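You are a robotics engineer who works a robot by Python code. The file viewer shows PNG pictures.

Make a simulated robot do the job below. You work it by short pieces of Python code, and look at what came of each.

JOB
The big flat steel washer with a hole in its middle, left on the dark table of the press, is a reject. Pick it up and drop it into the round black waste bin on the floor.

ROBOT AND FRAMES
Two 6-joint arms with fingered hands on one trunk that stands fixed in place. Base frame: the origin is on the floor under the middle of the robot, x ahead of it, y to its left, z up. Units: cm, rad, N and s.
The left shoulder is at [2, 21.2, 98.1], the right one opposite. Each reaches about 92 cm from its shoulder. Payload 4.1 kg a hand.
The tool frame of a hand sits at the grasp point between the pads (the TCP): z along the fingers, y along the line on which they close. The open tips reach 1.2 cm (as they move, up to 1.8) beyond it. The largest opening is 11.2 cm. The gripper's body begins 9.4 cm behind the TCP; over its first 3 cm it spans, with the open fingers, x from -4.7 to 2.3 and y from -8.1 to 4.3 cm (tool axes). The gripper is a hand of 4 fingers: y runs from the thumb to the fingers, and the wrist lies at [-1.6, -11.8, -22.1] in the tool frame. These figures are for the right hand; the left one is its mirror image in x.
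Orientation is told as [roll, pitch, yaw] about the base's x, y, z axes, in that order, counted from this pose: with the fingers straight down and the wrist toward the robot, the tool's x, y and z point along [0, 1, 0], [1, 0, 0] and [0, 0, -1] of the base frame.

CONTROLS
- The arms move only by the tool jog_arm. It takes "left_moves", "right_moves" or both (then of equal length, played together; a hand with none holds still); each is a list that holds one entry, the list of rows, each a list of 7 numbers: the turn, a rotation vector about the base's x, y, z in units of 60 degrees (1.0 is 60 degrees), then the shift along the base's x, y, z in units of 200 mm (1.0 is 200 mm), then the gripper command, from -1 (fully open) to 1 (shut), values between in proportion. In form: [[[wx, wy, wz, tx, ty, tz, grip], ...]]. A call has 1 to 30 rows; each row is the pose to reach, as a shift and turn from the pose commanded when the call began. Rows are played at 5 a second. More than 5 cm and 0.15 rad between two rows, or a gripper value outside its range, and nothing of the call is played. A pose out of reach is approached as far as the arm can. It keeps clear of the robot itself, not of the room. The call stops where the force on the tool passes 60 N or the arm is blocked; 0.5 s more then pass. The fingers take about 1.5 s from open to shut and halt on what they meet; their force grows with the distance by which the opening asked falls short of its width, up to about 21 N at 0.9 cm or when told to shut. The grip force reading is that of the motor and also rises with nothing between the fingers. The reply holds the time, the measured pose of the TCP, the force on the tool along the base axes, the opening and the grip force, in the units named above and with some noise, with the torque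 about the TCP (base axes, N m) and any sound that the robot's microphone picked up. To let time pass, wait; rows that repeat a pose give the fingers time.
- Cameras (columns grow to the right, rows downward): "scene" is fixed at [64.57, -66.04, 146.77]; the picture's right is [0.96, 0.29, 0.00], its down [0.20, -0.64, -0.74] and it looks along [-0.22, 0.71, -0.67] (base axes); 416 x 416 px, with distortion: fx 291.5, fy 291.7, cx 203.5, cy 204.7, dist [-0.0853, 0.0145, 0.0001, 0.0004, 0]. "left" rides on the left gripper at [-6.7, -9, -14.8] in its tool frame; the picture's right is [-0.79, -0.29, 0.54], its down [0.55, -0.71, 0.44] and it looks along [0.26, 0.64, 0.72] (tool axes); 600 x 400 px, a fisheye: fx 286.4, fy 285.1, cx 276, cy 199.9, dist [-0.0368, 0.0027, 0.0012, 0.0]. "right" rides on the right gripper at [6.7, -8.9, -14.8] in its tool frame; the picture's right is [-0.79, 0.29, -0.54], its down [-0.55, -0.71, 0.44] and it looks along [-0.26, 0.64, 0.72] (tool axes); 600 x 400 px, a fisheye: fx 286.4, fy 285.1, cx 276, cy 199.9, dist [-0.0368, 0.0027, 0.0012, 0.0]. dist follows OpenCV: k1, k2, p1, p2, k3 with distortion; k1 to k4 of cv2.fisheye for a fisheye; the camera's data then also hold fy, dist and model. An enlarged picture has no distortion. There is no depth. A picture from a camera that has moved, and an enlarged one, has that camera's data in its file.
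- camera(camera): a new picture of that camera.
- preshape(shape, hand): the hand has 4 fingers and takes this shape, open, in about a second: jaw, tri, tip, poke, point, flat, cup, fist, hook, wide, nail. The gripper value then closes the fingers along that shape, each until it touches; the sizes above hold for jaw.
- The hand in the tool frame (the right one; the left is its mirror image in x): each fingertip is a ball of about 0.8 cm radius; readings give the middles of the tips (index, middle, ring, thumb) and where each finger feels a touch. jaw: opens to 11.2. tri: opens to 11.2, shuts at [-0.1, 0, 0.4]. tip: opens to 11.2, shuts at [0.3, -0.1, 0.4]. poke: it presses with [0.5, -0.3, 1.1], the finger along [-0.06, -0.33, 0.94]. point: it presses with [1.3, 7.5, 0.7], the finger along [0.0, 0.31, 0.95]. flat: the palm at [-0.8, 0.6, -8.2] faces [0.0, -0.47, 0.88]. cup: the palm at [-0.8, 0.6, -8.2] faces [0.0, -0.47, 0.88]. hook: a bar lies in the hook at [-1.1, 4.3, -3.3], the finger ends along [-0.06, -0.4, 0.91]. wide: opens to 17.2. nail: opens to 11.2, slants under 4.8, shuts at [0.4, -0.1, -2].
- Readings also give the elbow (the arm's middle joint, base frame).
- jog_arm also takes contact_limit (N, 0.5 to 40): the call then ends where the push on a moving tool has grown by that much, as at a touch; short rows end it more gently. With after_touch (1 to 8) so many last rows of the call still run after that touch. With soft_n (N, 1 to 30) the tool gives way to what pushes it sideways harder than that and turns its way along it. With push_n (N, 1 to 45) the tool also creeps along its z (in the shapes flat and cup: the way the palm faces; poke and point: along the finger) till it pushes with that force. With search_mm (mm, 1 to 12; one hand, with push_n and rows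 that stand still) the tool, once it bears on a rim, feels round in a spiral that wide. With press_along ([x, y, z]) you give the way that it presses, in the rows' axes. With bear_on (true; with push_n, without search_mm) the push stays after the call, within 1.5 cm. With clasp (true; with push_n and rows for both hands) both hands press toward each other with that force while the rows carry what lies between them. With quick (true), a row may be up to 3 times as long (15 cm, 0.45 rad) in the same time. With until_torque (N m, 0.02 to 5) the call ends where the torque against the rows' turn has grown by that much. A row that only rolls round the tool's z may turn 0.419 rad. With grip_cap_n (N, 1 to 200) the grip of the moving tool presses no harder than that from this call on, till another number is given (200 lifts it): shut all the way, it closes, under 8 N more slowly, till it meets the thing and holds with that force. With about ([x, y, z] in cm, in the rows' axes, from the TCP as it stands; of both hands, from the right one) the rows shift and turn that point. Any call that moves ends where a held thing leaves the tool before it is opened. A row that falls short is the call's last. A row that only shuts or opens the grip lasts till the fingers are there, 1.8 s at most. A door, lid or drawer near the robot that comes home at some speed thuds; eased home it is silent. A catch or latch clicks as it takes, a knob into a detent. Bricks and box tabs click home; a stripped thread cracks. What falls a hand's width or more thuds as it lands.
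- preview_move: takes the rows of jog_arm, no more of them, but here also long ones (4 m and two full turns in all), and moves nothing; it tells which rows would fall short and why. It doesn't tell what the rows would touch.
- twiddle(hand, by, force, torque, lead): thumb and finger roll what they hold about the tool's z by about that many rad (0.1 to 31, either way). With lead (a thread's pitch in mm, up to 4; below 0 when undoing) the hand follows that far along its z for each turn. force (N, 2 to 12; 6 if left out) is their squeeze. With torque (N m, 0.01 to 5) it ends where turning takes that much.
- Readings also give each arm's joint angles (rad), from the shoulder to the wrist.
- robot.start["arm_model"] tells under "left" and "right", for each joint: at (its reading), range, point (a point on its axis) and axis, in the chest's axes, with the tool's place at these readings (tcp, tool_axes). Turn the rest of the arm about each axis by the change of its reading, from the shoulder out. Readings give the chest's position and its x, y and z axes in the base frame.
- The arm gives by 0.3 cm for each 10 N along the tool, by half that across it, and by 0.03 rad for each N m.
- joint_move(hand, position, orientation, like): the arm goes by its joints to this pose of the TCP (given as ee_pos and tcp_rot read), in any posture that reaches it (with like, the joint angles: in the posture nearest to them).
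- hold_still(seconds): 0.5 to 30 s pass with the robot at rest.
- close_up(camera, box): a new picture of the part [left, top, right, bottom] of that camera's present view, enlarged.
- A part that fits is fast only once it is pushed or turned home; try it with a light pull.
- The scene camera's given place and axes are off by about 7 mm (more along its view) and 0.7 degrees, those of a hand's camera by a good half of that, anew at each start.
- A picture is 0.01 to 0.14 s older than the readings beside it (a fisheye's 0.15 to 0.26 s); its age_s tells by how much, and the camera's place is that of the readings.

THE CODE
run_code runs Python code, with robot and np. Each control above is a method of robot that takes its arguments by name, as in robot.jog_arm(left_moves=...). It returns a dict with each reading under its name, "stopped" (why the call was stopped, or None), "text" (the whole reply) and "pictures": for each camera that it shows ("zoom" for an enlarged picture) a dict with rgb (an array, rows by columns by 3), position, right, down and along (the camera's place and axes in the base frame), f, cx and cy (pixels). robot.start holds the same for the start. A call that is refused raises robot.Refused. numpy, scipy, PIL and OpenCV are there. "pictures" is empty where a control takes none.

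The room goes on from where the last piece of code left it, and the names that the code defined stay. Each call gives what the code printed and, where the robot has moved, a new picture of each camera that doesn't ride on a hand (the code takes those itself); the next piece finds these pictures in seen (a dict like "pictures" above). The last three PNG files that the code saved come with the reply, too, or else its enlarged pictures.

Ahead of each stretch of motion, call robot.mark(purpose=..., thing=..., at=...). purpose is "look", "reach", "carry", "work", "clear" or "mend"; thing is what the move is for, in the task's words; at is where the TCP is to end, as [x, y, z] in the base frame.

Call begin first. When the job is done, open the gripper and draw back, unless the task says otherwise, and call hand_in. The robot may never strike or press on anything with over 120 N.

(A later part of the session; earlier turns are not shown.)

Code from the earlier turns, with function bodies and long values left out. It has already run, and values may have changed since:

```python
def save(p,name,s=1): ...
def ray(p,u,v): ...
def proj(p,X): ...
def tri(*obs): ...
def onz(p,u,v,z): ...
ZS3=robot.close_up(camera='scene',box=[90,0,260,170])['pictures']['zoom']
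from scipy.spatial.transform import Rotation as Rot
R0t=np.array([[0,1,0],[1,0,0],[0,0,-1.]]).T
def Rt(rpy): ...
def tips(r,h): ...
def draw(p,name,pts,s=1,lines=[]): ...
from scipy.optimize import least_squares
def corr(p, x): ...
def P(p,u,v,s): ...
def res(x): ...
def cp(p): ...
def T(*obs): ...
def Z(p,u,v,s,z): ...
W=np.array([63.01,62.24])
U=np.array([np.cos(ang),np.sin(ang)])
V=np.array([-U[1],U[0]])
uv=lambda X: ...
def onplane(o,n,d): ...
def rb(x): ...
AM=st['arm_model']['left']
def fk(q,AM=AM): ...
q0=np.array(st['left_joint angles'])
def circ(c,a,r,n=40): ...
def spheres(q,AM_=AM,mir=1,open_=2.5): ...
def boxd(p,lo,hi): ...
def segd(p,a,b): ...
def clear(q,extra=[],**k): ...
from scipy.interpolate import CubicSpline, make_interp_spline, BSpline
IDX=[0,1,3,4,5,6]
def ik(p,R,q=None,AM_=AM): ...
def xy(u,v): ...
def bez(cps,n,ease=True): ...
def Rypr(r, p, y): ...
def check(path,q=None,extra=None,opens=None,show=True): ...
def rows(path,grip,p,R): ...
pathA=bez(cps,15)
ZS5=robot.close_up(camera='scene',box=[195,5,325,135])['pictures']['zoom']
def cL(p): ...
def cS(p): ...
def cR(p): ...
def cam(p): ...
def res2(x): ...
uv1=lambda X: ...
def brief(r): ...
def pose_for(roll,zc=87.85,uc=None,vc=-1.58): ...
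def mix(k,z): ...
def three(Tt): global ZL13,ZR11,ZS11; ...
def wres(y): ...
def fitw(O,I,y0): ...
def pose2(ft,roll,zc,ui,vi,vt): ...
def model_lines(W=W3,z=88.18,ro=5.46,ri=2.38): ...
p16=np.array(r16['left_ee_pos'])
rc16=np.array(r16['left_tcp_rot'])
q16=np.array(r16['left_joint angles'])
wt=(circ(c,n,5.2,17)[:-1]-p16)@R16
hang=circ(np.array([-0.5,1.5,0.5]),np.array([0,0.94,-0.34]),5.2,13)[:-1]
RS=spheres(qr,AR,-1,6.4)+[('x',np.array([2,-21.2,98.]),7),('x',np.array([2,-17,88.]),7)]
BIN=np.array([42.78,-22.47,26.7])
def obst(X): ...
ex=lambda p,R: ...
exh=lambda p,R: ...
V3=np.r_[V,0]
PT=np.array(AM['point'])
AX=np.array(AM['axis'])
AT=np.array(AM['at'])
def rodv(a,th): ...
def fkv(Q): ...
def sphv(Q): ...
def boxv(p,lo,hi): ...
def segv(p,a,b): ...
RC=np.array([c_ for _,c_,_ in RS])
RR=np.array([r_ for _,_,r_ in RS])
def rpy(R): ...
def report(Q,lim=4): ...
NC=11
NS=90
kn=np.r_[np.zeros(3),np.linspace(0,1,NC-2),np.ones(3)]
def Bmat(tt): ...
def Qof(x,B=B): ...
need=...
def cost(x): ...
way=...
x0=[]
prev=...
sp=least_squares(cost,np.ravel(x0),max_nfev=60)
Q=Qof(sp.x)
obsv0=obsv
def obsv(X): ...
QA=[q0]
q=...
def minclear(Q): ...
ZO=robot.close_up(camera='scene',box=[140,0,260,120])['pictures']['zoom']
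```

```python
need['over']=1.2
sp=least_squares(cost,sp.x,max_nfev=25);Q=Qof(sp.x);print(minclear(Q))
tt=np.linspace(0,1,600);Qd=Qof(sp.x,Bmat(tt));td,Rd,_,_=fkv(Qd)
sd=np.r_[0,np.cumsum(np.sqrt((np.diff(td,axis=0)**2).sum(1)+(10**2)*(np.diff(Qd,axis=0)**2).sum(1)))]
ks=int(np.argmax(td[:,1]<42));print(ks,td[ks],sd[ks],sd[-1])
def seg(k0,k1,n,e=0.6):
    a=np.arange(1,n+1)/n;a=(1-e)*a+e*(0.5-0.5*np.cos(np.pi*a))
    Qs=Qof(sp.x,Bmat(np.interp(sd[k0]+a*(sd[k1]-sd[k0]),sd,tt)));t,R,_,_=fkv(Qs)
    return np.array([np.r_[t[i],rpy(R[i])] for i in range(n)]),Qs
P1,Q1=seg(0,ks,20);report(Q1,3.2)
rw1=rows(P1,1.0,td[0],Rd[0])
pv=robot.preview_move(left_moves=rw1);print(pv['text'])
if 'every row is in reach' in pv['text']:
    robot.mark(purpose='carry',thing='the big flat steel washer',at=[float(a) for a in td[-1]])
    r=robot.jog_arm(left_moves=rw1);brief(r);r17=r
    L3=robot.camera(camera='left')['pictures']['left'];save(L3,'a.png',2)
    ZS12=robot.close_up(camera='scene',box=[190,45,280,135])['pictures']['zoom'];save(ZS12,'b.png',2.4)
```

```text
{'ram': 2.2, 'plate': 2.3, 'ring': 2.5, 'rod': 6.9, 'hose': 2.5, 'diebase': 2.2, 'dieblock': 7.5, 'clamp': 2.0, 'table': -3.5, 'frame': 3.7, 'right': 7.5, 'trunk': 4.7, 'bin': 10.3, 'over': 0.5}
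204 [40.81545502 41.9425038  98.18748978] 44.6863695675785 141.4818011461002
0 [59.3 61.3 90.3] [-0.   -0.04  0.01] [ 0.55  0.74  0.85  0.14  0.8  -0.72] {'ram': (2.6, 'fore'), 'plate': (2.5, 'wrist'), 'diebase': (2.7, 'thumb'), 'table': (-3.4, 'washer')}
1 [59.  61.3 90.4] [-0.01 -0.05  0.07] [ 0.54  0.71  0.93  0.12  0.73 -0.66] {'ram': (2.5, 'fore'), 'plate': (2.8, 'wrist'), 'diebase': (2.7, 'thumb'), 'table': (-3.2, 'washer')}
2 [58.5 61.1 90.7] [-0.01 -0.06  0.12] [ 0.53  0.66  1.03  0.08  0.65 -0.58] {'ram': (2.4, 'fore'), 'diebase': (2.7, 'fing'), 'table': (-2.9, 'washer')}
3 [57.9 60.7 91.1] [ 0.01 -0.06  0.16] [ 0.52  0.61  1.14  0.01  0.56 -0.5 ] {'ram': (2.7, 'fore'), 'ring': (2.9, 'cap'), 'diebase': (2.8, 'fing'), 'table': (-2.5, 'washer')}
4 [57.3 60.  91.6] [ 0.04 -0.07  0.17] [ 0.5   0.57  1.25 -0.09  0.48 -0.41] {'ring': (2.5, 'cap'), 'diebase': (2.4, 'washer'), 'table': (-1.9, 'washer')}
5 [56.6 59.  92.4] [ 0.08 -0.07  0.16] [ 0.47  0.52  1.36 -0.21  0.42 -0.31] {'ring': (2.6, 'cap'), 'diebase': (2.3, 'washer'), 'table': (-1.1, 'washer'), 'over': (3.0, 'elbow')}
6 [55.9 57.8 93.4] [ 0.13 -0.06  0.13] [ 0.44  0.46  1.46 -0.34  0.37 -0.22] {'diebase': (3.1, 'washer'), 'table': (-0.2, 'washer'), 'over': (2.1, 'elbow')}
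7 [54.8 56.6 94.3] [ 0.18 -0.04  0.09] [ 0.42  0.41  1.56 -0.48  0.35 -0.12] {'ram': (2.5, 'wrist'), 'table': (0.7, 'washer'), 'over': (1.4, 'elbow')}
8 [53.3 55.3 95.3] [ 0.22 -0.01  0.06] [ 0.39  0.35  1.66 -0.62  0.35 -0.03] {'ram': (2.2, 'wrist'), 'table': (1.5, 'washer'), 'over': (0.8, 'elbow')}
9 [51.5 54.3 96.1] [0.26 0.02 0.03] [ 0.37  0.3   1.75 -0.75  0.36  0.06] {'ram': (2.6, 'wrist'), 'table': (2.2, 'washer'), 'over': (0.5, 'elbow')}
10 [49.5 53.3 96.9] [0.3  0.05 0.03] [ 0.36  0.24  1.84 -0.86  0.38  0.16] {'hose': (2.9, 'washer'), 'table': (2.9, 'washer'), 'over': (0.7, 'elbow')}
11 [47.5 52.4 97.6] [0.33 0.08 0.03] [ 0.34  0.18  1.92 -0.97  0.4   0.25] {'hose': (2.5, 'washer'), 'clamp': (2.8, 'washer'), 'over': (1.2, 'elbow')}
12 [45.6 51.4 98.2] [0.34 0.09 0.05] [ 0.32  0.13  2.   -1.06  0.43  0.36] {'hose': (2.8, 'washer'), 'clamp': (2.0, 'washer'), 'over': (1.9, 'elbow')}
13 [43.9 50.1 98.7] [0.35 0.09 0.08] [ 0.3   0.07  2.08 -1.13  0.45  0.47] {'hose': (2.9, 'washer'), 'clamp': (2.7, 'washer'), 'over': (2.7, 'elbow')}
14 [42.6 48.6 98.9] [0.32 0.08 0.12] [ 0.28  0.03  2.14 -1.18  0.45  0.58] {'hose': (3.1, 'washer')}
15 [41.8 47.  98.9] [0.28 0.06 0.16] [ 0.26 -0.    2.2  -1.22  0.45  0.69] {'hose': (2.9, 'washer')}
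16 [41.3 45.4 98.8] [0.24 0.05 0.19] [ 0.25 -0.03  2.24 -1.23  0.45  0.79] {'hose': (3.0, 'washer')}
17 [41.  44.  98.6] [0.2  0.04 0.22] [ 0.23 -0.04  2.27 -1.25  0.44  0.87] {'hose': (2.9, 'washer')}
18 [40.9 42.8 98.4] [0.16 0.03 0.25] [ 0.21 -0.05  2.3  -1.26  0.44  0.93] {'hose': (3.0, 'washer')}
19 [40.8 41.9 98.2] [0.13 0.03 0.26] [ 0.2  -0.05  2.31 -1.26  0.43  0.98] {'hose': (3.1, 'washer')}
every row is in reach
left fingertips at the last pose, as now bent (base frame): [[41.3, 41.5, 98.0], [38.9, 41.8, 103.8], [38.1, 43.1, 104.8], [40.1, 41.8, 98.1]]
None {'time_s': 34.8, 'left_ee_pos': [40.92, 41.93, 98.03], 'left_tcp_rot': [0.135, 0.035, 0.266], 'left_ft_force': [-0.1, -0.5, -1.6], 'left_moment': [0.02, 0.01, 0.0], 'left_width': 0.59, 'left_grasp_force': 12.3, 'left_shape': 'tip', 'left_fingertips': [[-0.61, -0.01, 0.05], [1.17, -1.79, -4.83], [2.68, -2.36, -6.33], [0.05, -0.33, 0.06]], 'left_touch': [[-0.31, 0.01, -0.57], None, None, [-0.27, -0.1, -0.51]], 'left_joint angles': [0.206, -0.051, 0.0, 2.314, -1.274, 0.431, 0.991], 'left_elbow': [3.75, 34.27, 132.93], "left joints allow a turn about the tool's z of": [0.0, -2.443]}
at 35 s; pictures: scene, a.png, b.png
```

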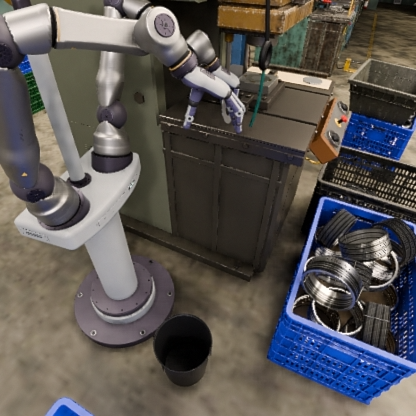

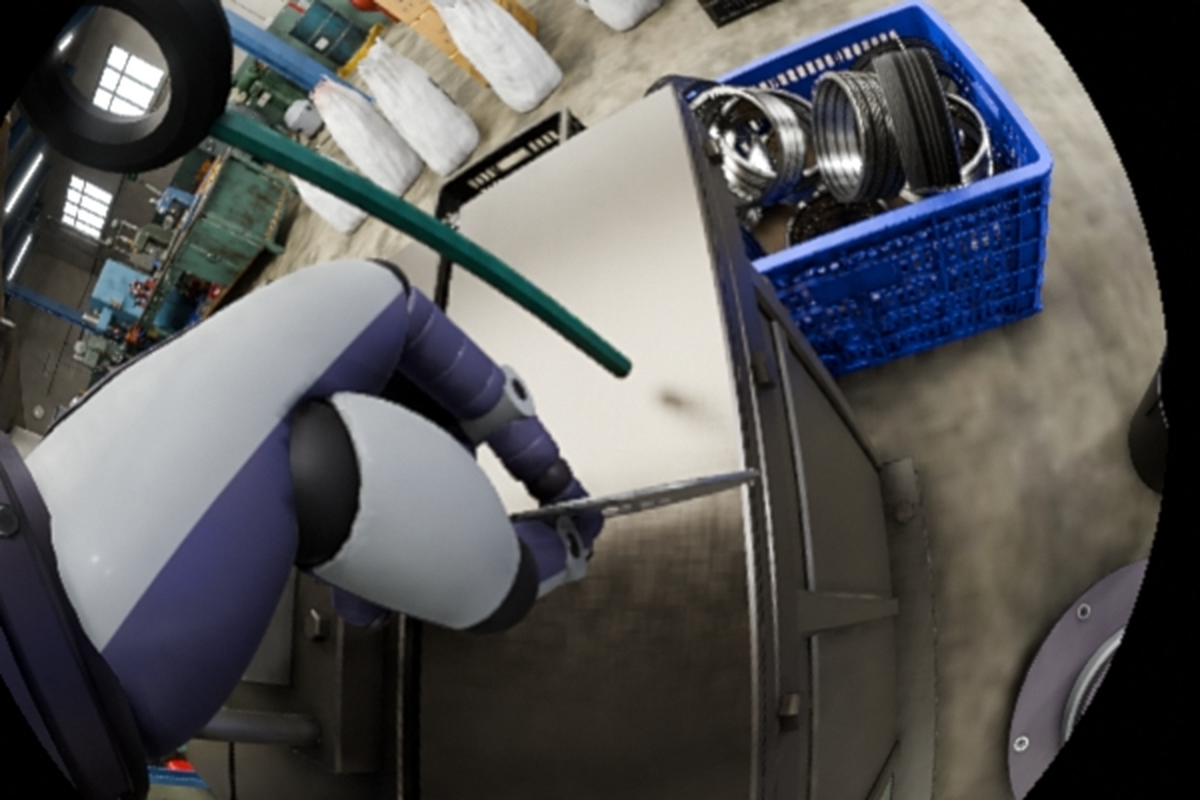

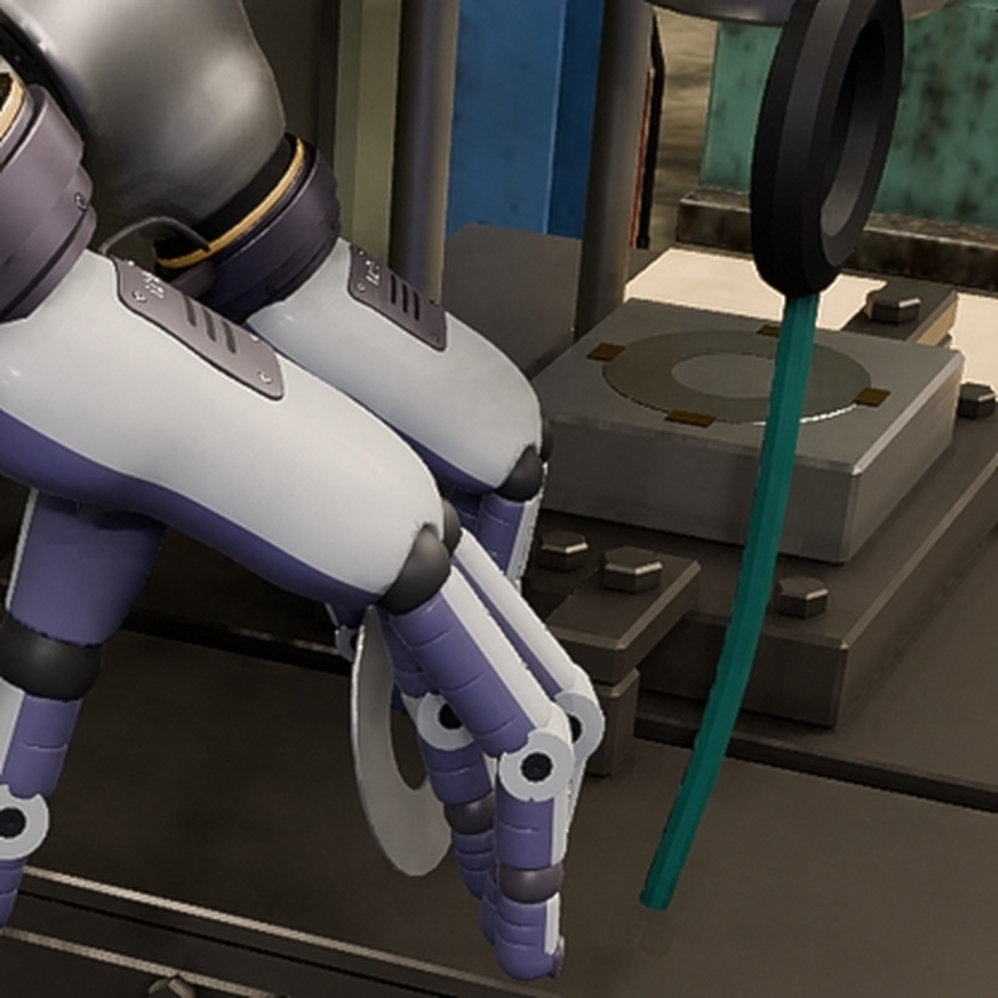

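```python
q17=np.array(r17['left_joint angles'])
wt=circ(np.array([-0.2,0.2,2.0]),np.array([0,1.,0]),5.3,17)[:-1];hang=circ(np.array([-0.2,0.8,1.9]),np.array([0.2,0.95,-0.2]),5.3,9)[:-1]
Cq0=Qof(sp.x,Bmat(np.linspace(tt[ks],1,NC)))[:,IDX]
def Qof(x,B=B):
    Cq=np.vstack([q17[IDX],x.reshape(-1,6)]);Q=np.zeros((len(B),7));Q[:,IDX]=B@Cq;return Q
def cost2(x):
    Q=Qof(x);nm,X,rad,t,R=sphv(Q);o=obsv(X);r=[]
    for k,v in o.items():
        m=(v-rad).min(1);nd={'table':2.3,'bin':3,'trunk':5}.get(k,need[k])
        r.append(3*np.maximum(nd-m,0))
    r.append(1.2*np.diff(t,axis=0).ravel());r.append(12*np.diff(Q[:,IDX],axis=0).ravel())
    r.append(8*np.diff(t,2,axis=0).ravel());r.append(120*np.diff(Q[:,IDX],2,axis=0).ravel())
    r.append(2.5*R[:,:2,2].ravel());r.append(3*R[:,2,0])
    r.append(30*np.maximum(0.38-Q[:,5],0));r.append(200*np.maximum(Q[:,1]-1.99,0));r.append(30*np.maximum(np.abs(Q[:,[4,6]])-2.65,0).ravel());r.append(30*np.maximum(Q[:,3]-2.42,0))
    hy=R[-1,:2,1]/np.linalg.norm(R[-1,:2,1])
    r.append(10*(t[-1,:2]+1.0*hy-BIN[:2]));r.append([1.5*(t[-1,2]-32)]);r.append(25*R[-1,:2,2])
    return np.concatenate(r)
sp=least_squares(cost2,Cq0[1:].ravel(),max_nfev=40);Q=Qof(sp.x);print(minclear(Q))
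Qd=Qof(sp.x,Bmat(tt));td,Rd,_,_=fkv(Qd)
sd=np.r_[0,np.cumsum(np.sqrt((np.diff(td,axis=0)**2).sum(1)+(10**2)*(np.diff(Qd,axis=0)**2).sum(1)))]
P2,Q2=seg(0,599,30,0.65);report(Q2,4.5)
print('max step',np.linalg.norm(np.diff(P2[:,:3],axis=0),axis=1).max())
rw2=rows(P2,1.0,td[0],Rd[0])
pv=robot.preview_move(left_moves=rw2);print(pv['text'])
```

```text
{'ram': 14.4, 'plate': 23.3, 'ring': 7.1, 'rod': 14.3, 'hose': 6.9, 'diebase': 20.0, 'dieblock': 27.2, 'clamp': 10.8, 'table': 2.2, 'frame': 5.9, 'right': 7.5, 'trunk': 4.4, 'bin': 9.5, 'over': 5.8}
0 [41.2 40.9 98.1] [0.11 0.02 0.27] [ 0.19 -0.05  2.33 -1.29  0.43  1.05] {'table': (2.5, 'washer')}
1 [41.7 39.5 98.1] [0.09 0.02 0.28] [ 0.16 -0.05  2.34 -1.32  0.42  1.12] {'table': (2.5, 'washer')}
2 [42.2 37.8 97.9] [0.06 0.01 0.29] [ 0.13 -0.04  2.35 -1.36  0.42  1.21] {'table': (2.3, 'washer')}
3 [42.9 35.9 97.5] [0.03 0.01 0.3 ] [ 0.1  -0.02  2.37 -1.41  0.42  1.31] {'table': (2.3, 'washer')}
4 [43.5 33.7 96.8] [0.01 0.01 0.3 ] [ 0.07  0.01  2.39 -1.47  0.42  1.42] {'table': (2.7, 'washer')}
5 [44.2 31.4 95.7] [-0.    0.02  0.3 ] [ 0.03  0.05  2.4  -1.54  0.43  1.54] {'table': (3.3, 'washer')}
6 [44.9 29.  94.3] [-0.01  0.04  0.29] [-0.    0.1   2.41 -1.61  0.45  1.66] {}
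7 [45.6 26.6 92.5] [-0.    0.05  0.28] [-0.04  0.17  2.42 -1.7   0.47  1.78] {}
8 [46.2 24.  90.4] [0.01 0.07 0.26] [-0.07  0.24  2.42 -1.79  0.49  1.9 ] {}
9 [46.8 21.3 88.1] [0.01 0.08 0.24] [-0.1   0.33  2.42 -1.89  0.52  2.02] {}
10 [47.3 18.5 85.6] [0.02 0.08 0.22] [-0.13  0.42  2.41 -1.98  0.55  2.14] {}
11 [47.7 15.6 83. ] [0.02 0.09 0.19] [-0.16  0.51  2.4  -2.08  0.58  2.25] {}
12 [48.  12.6 80.2] [0.03 0.09 0.15] [-0.18  0.62  2.37 -2.17  0.61  2.35] {}
13 [48.2  9.7 77.2] [0.03 0.09 0.11] [-0.21  0.72  2.34 -2.25  0.64  2.44] {}
14 [48.3  6.7 74.1] [0.03 0.09 0.06] [-0.23  0.83  2.3  -2.33  0.68  2.51] {}
15 [48.2  3.8 71. ] [0.02 0.08 0.01] [-0.25  0.94  2.25 -2.4   0.71  2.57] {}
16 [48.1  1.  67.8] [ 0.02  0.08 -0.04] [-0.27  1.05  2.19 -2.46  0.73  2.6 ] {}
17 [47.8 -1.8 64.6] [ 0.02  0.08 -0.1 ] [-0.29  1.15  2.13 -2.51  0.74  2.63] {}
18 [47.5 -4.4 61.5] [ 0.02  0.07 -0.15] [-0.31  1.25  2.05 -2.55  0.75  2.64] {}
19 [47.1 -6.9 58.5] [ 0.02  0.07 -0.2 ] [-0.33  1.35  1.97 -2.59  0.75  2.64] {}
20 [46.6 -9.3 55.5] [ 0.01  0.07 -0.25] [-0.35  1.44  1.88 -2.61  0.73  2.63] {}
21 [ 46.  -11.5  52.7] [ 0.01  0.08 -0.3 ] [-0.36  1.53  1.79 -2.62  0.71  2.62] {}
22 [ 45.4 -13.5  50.1] [ 0.01  0.08 -0.34] [-0.38  1.61  1.69 -2.63  0.69  2.6 ] {}
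23 [ 44.9 -15.2  47.7] [ 0.01  0.08 -0.38] [-0.39  1.68  1.6  -2.64  0.65  2.58] {}
24 [ 44.3 -16.8  45.6] [ 0.01  0.09 -0.42] [-0.41  1.75  1.51 -2.64  0.62  2.56] {}
25 [ 43.7 -18.2  43.6] [ 0.    0.09 -0.45] [-0.42  1.81  1.43 -2.65  0.59  2.54] {}
26 [ 43.1 -19.4  41.9] [-0.    0.09 -0.48] [-0.43  1.87  1.35 -2.65  0.55  2.52] {}
27 [ 42.7 -20.4  40.5] [-0.01  0.09 -0.5 ] [-0.43  1.92  1.27 -2.65  0.52  2.51] {}
28 [ 42.2 -21.3  39.3] [-0.01  0.09 -0.52] [-0.44  1.96  1.21 -2.66  0.5   2.5 ] {}
29 [ 41.9 -21.9  38.4] [-0.02  0.08 -0.54] [-0.44  2.    1.16 -2.66  0.48  2.49] {'trunk': (4.4, 'upper')}
max step 4.288663498991231
every row is in reach
left fingertips at the last pose, as now bent (base frame): [[41.5, -22.4, 38.4], [41.3, -20.2, 43.5], [41.7, -18.5, 44.9], [41.6, -21.7, 38.4]]
at 35 s; pictures: scene
```

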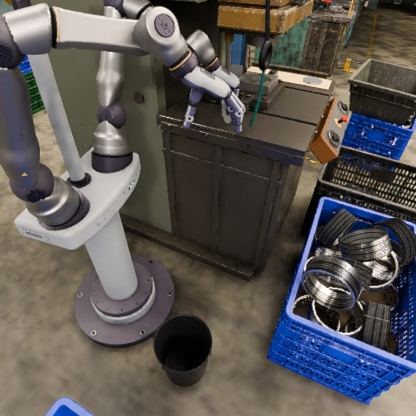

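```python
robot.mark(purpose='carry',thing='the big flat steel washer',at=[float(a) for a in td[-1]])
r=robot.jog_arm(left_moves=rw2);brief(r);r18=r
L4=robot.camera(camera='left')['pictures']['left']
bl=[circ(BIN,np.array([0,0,1.]),12),circ(np.r_[BIN[:2],0],np.array([0,0,1.]),9)]
draw(cL(L4),'a.png',[],2,bl)
ZS13=robot.close_up(camera='scene',box=[110,250,250,390])['pictures']['zoom'];draw(cS(ZS13),'b.png',[],2.4,bl)
ZR13=robot.close_up(camera='right',box=[100,290,240,400])['pictures']['zoom'];draw(cR(ZR13),'c.png',[],1.6,bl)
```

```text
None {'time_s': 41.3, 'left_ee_pos': [41.67, -21.94, 38.65], 'left_tcp_rot': [-0.017, 0.086, -0.535], 'left_ft_force': [-0.3, 0.0, -0.4], 'left_moment': [0.03, -0.04, 0.0], 'left_width': 0.55, 'left_grasp_force': 11.8, 'left_shape': 'tip', 'left_fingertips': [[-0.61, -0.01, 0.05], [1.11, -1.84, -4.95], [2.68, -2.36, -6.33], [0.09, -0.3, 0.2]], 'left_touch': [None, [1.01, -0.28, -3.63], None, None], 'left_joint angles': [-0.447, 1.99, 0.0, 1.176, -2.662, 0.49, 2.498], 'left_elbow': [31.36, 1.83, 85.69], "left joints allow a turn about the tool's z of": [0.175, -0.524]}
at 41 s; pictures: scene, a.png, b.png, c.png
```

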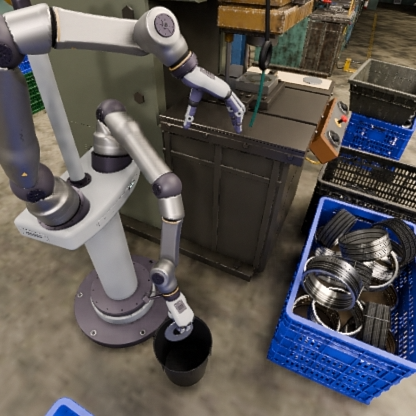

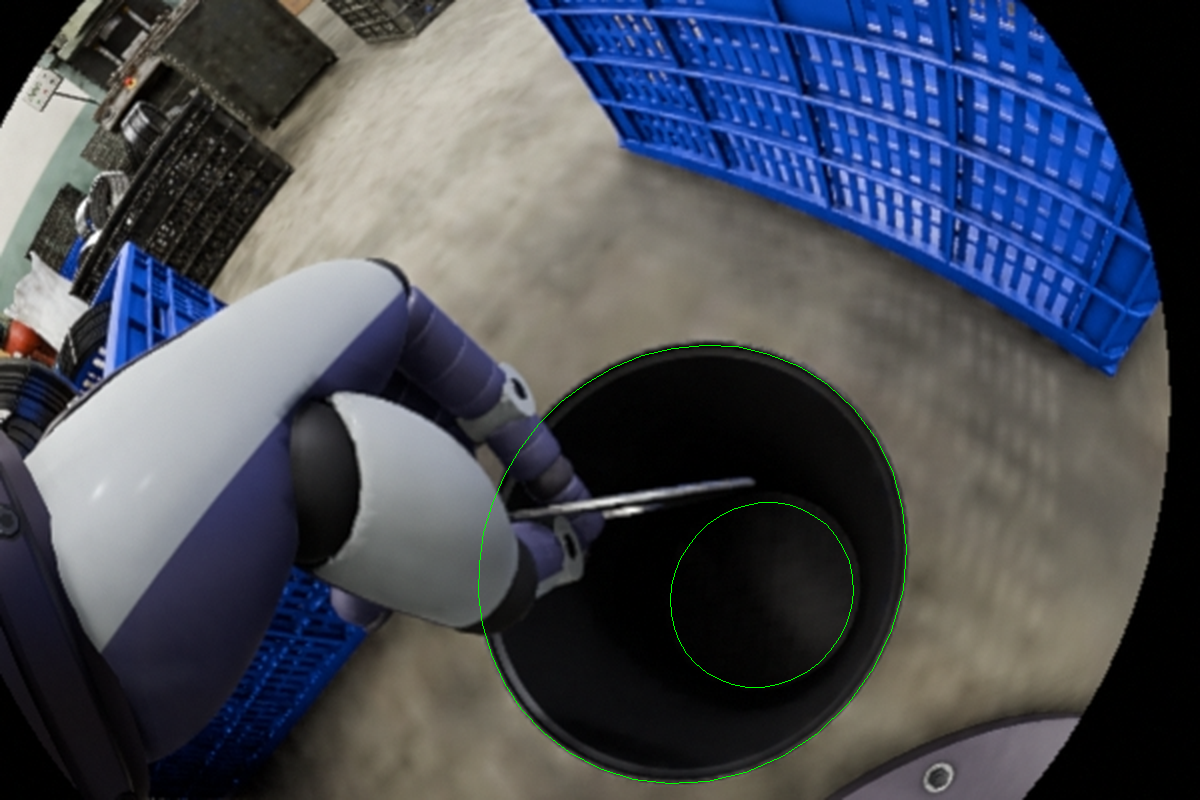

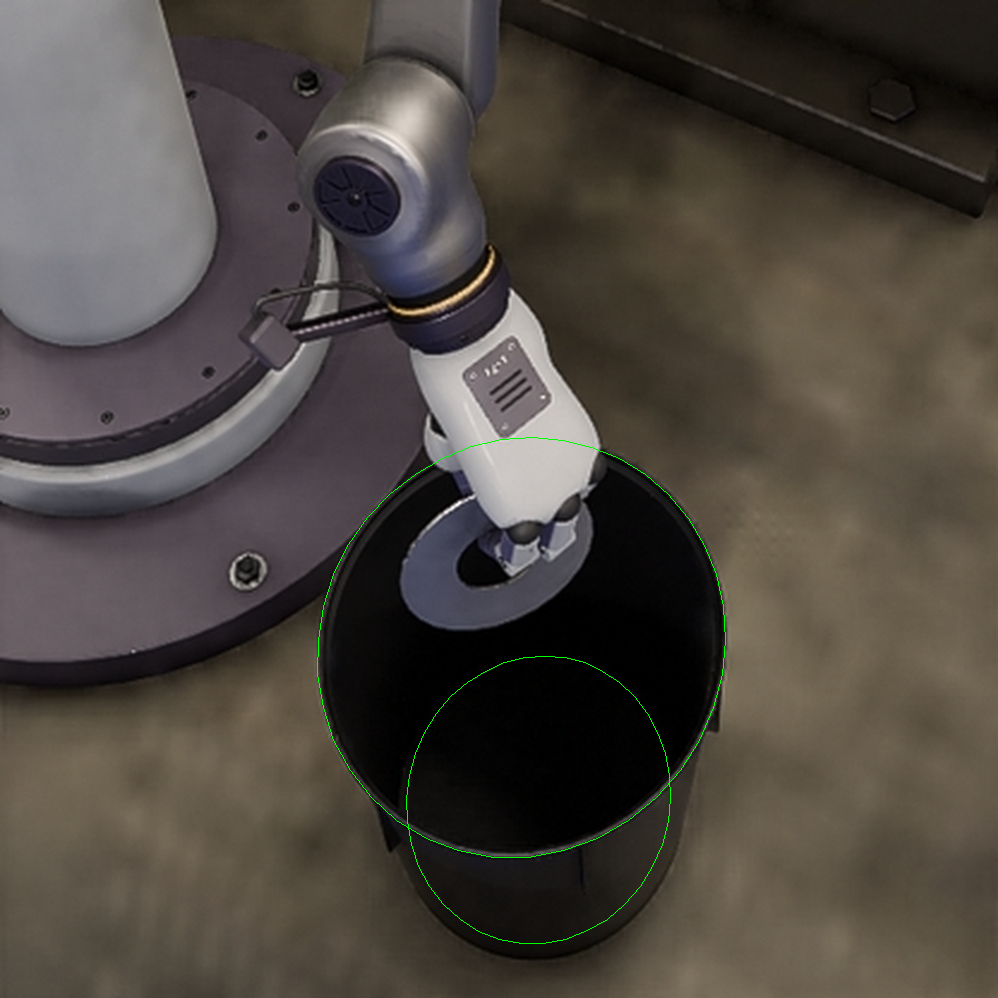

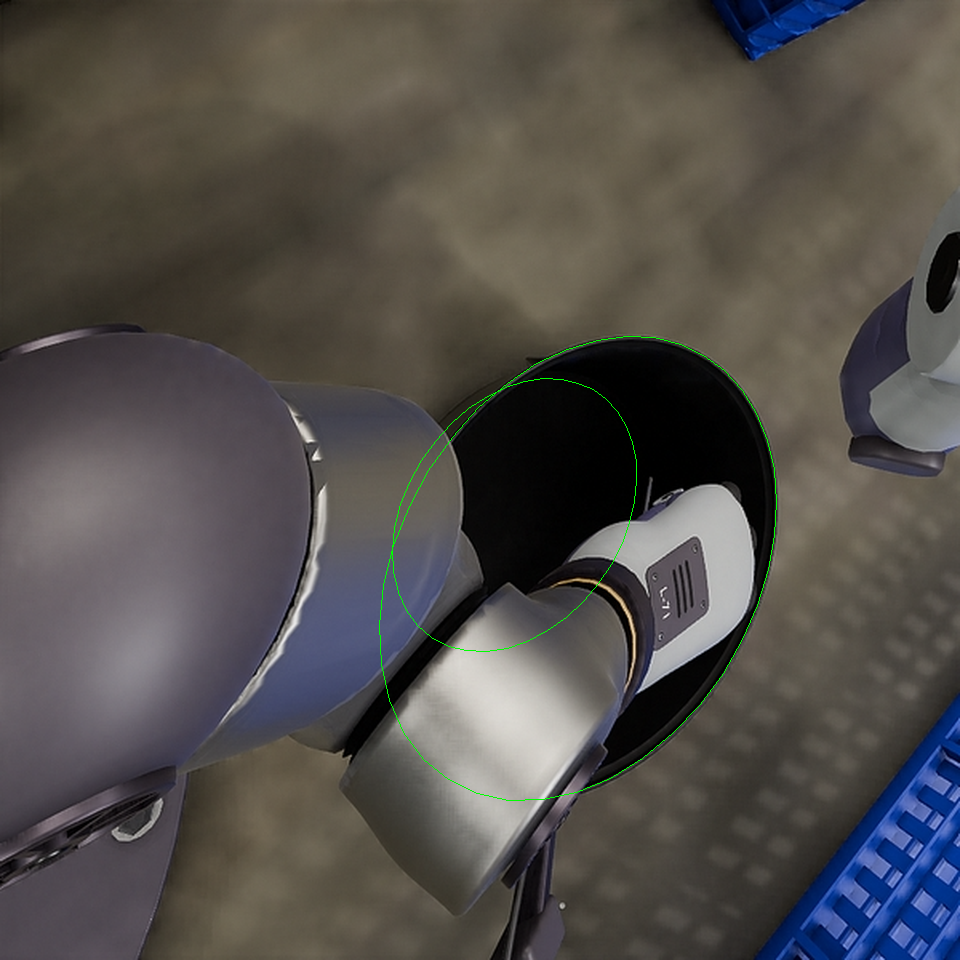

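```python
robot.mark(purpose='clear',thing='the big flat steel washer',at=[float(a) for a in r18['left_ee_pos']])
r=robot.jog_arm(left_moves=[[[0,0,0,0,0,0,-1.0]]]);brief(r);r19=r
print([l for l in r['text'].split('\n') if not l.startswith(('right','chest','left'))])
L5=robot.camera(camera='left')['pictures']['left'];save(L5,'a.png',2)
ZS14=robot.close_up(camera='scene',box=[110,250,250,390])['pictures']['zoom'];save(ZS14,'b.png',2.4)
```

```text
None {'time_s': 46.4, 'left_ee_pos': [41.68, -21.95, 38.65], 'left_tcp_rot': [-0.017, 0.083, -0.534], 'left_ft_force': [-0.8, 0.5, 0.1], 'left_mean force': [0.04, 0.05, -0.18], 'left_moment': [-0.01, 0.01, -0.02], 'left_width': 10.74, 'left_grasp_force': 0.1, 'left_shape': 'tip', 'left_fingertips': [[-1.11, 6.2, 0.38], [1.12, -1.63, -3.47], [2.71, -2.06, -4.63], [0.0, -6.42, 0.17]], 'left_joint angles': [-0.447, 1.99, 0.0, 1.176, -2.663, 0.49, 2.501], 'left_elbow': [31.36, 1.83, 85.69], "left joints allow a turn about the tool's z of": [0.175, -0.524]}
['time_s: 46.4', 'heard: thud']
at 46 s; pictures: scene, a.png, b.png
```

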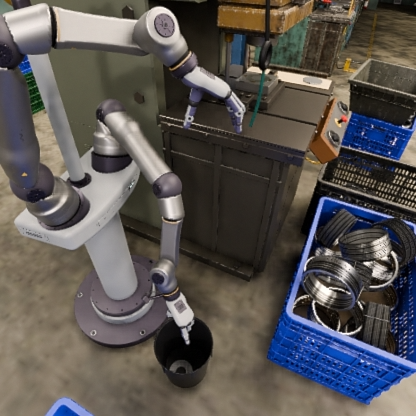

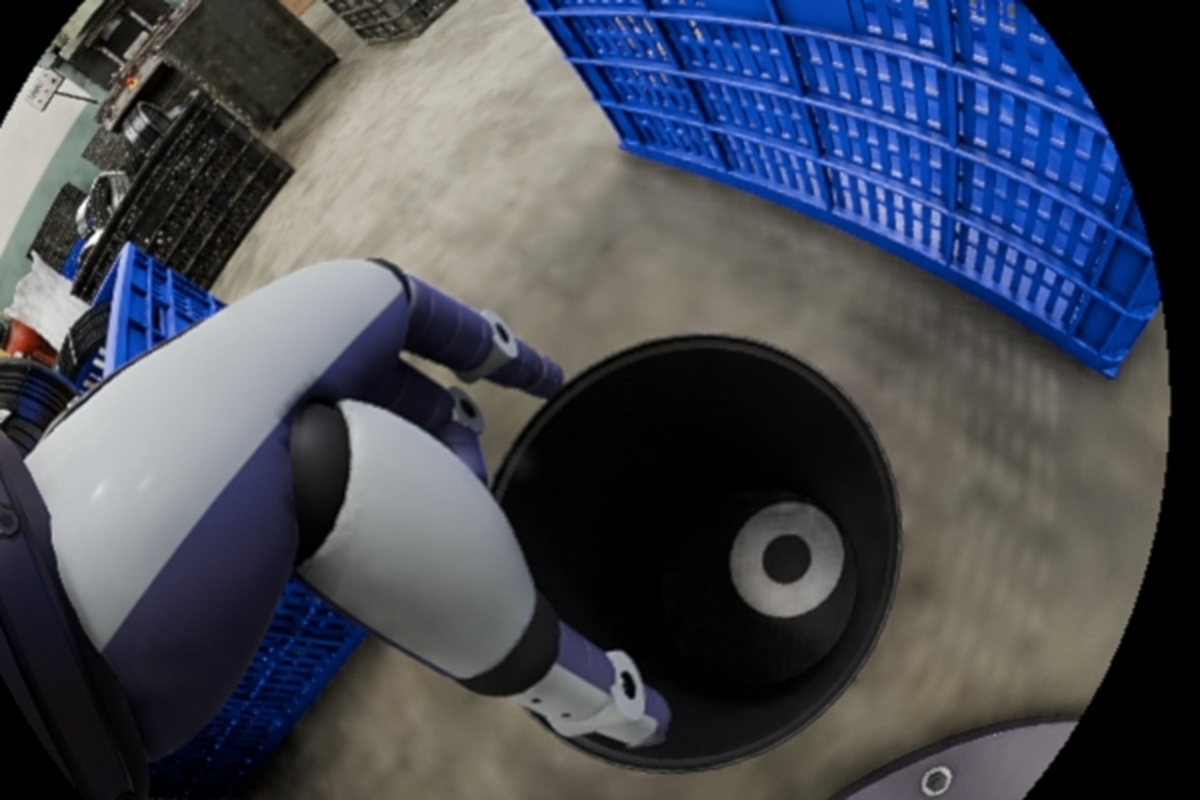

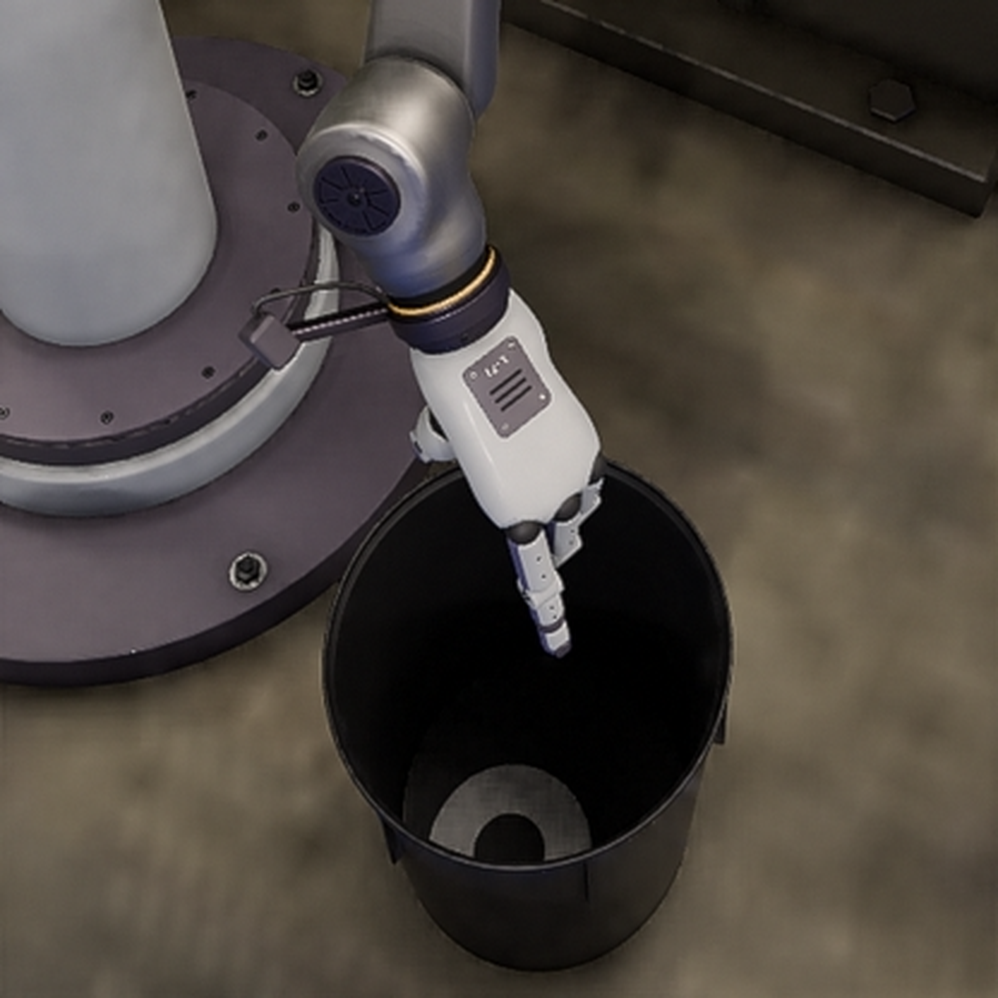

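```python
kb=int(np.argmax(td[:,2]<62))
P3,Q3=seg(599,kb,12,0.65)
robot.mark(purpose='clear',thing='the round black waste bin',at=[float(a) for a in P3[-1,:3]])
r=robot.jog_arm(left_moves=rows(P3,-1.0,td[-1],Rd[-1]));brief(r)
ZB3=robot.close_up(camera='scene',box=[140,305,230,395])['pictures']['zoom'];draw(cS(ZB3),'a.png',[],2,bl[:1])
ZT2=robot.close_up(camera='scene',box=[190,0,350,160])['pictures']['zoom'];save(ZT2,'b.png',2)
```

```text
None {'time_s': 49.2, 'left_ee_pos': [47.33, -4.07, 61.98], 'left_tcp_rot': [0.011, 0.07, -0.146], 'left_ft_force': [0.7, 0.9, -0.1], 'left_moment': [-0.01, 0.02, 0.03], 'left_width': 10.74, 'left_grasp_force': 0.0, 'left_shape': 'tip', 'left_fingertips': [[-1.11, 6.2, 0.38], [1.12, -1.63, -3.47], [2.71, -2.06, -4.63], [0.0, -6.42, 0.17]], 'left_joint angles': [-0.304, 1.234, 0.0, 2.07, -2.564, 0.754, 2.648], 'left_elbow': [36.92, 14.11, 110.23], "left joints allow a turn about the tool's z of": [0.175, -2.269]}
at 49 s; pictures: scene, a.png, b.png
```

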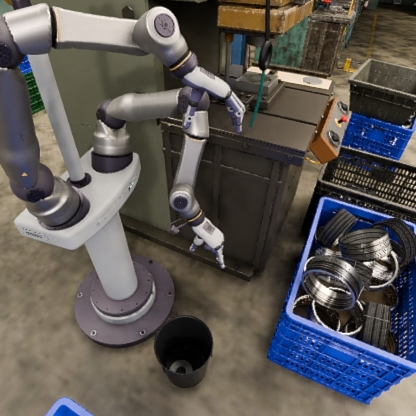

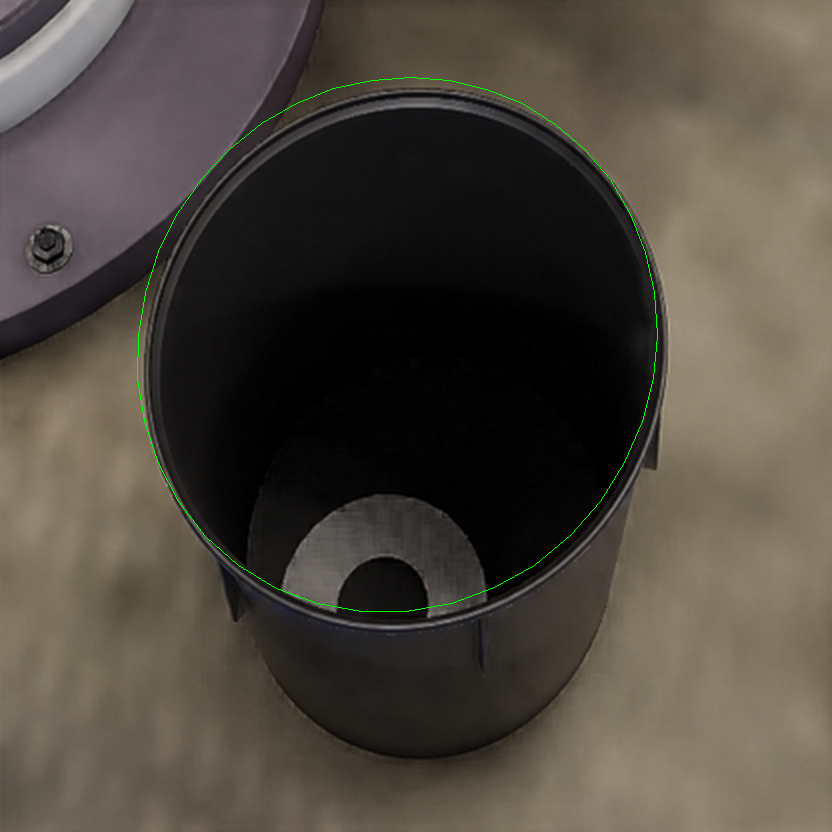

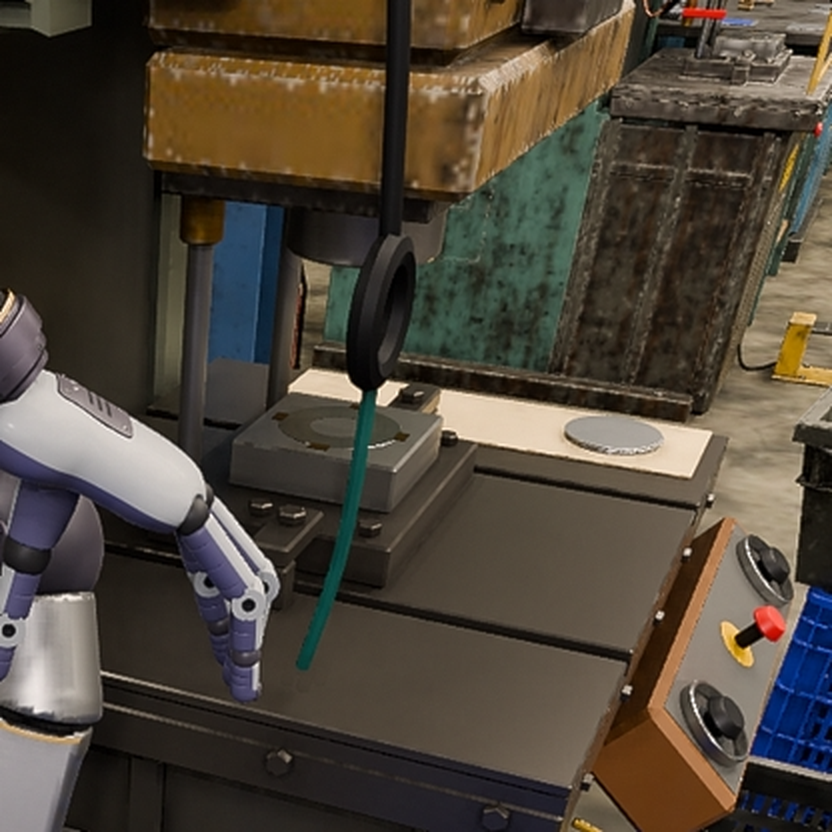

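Request:
hand_in()

```text
Handed in.
```

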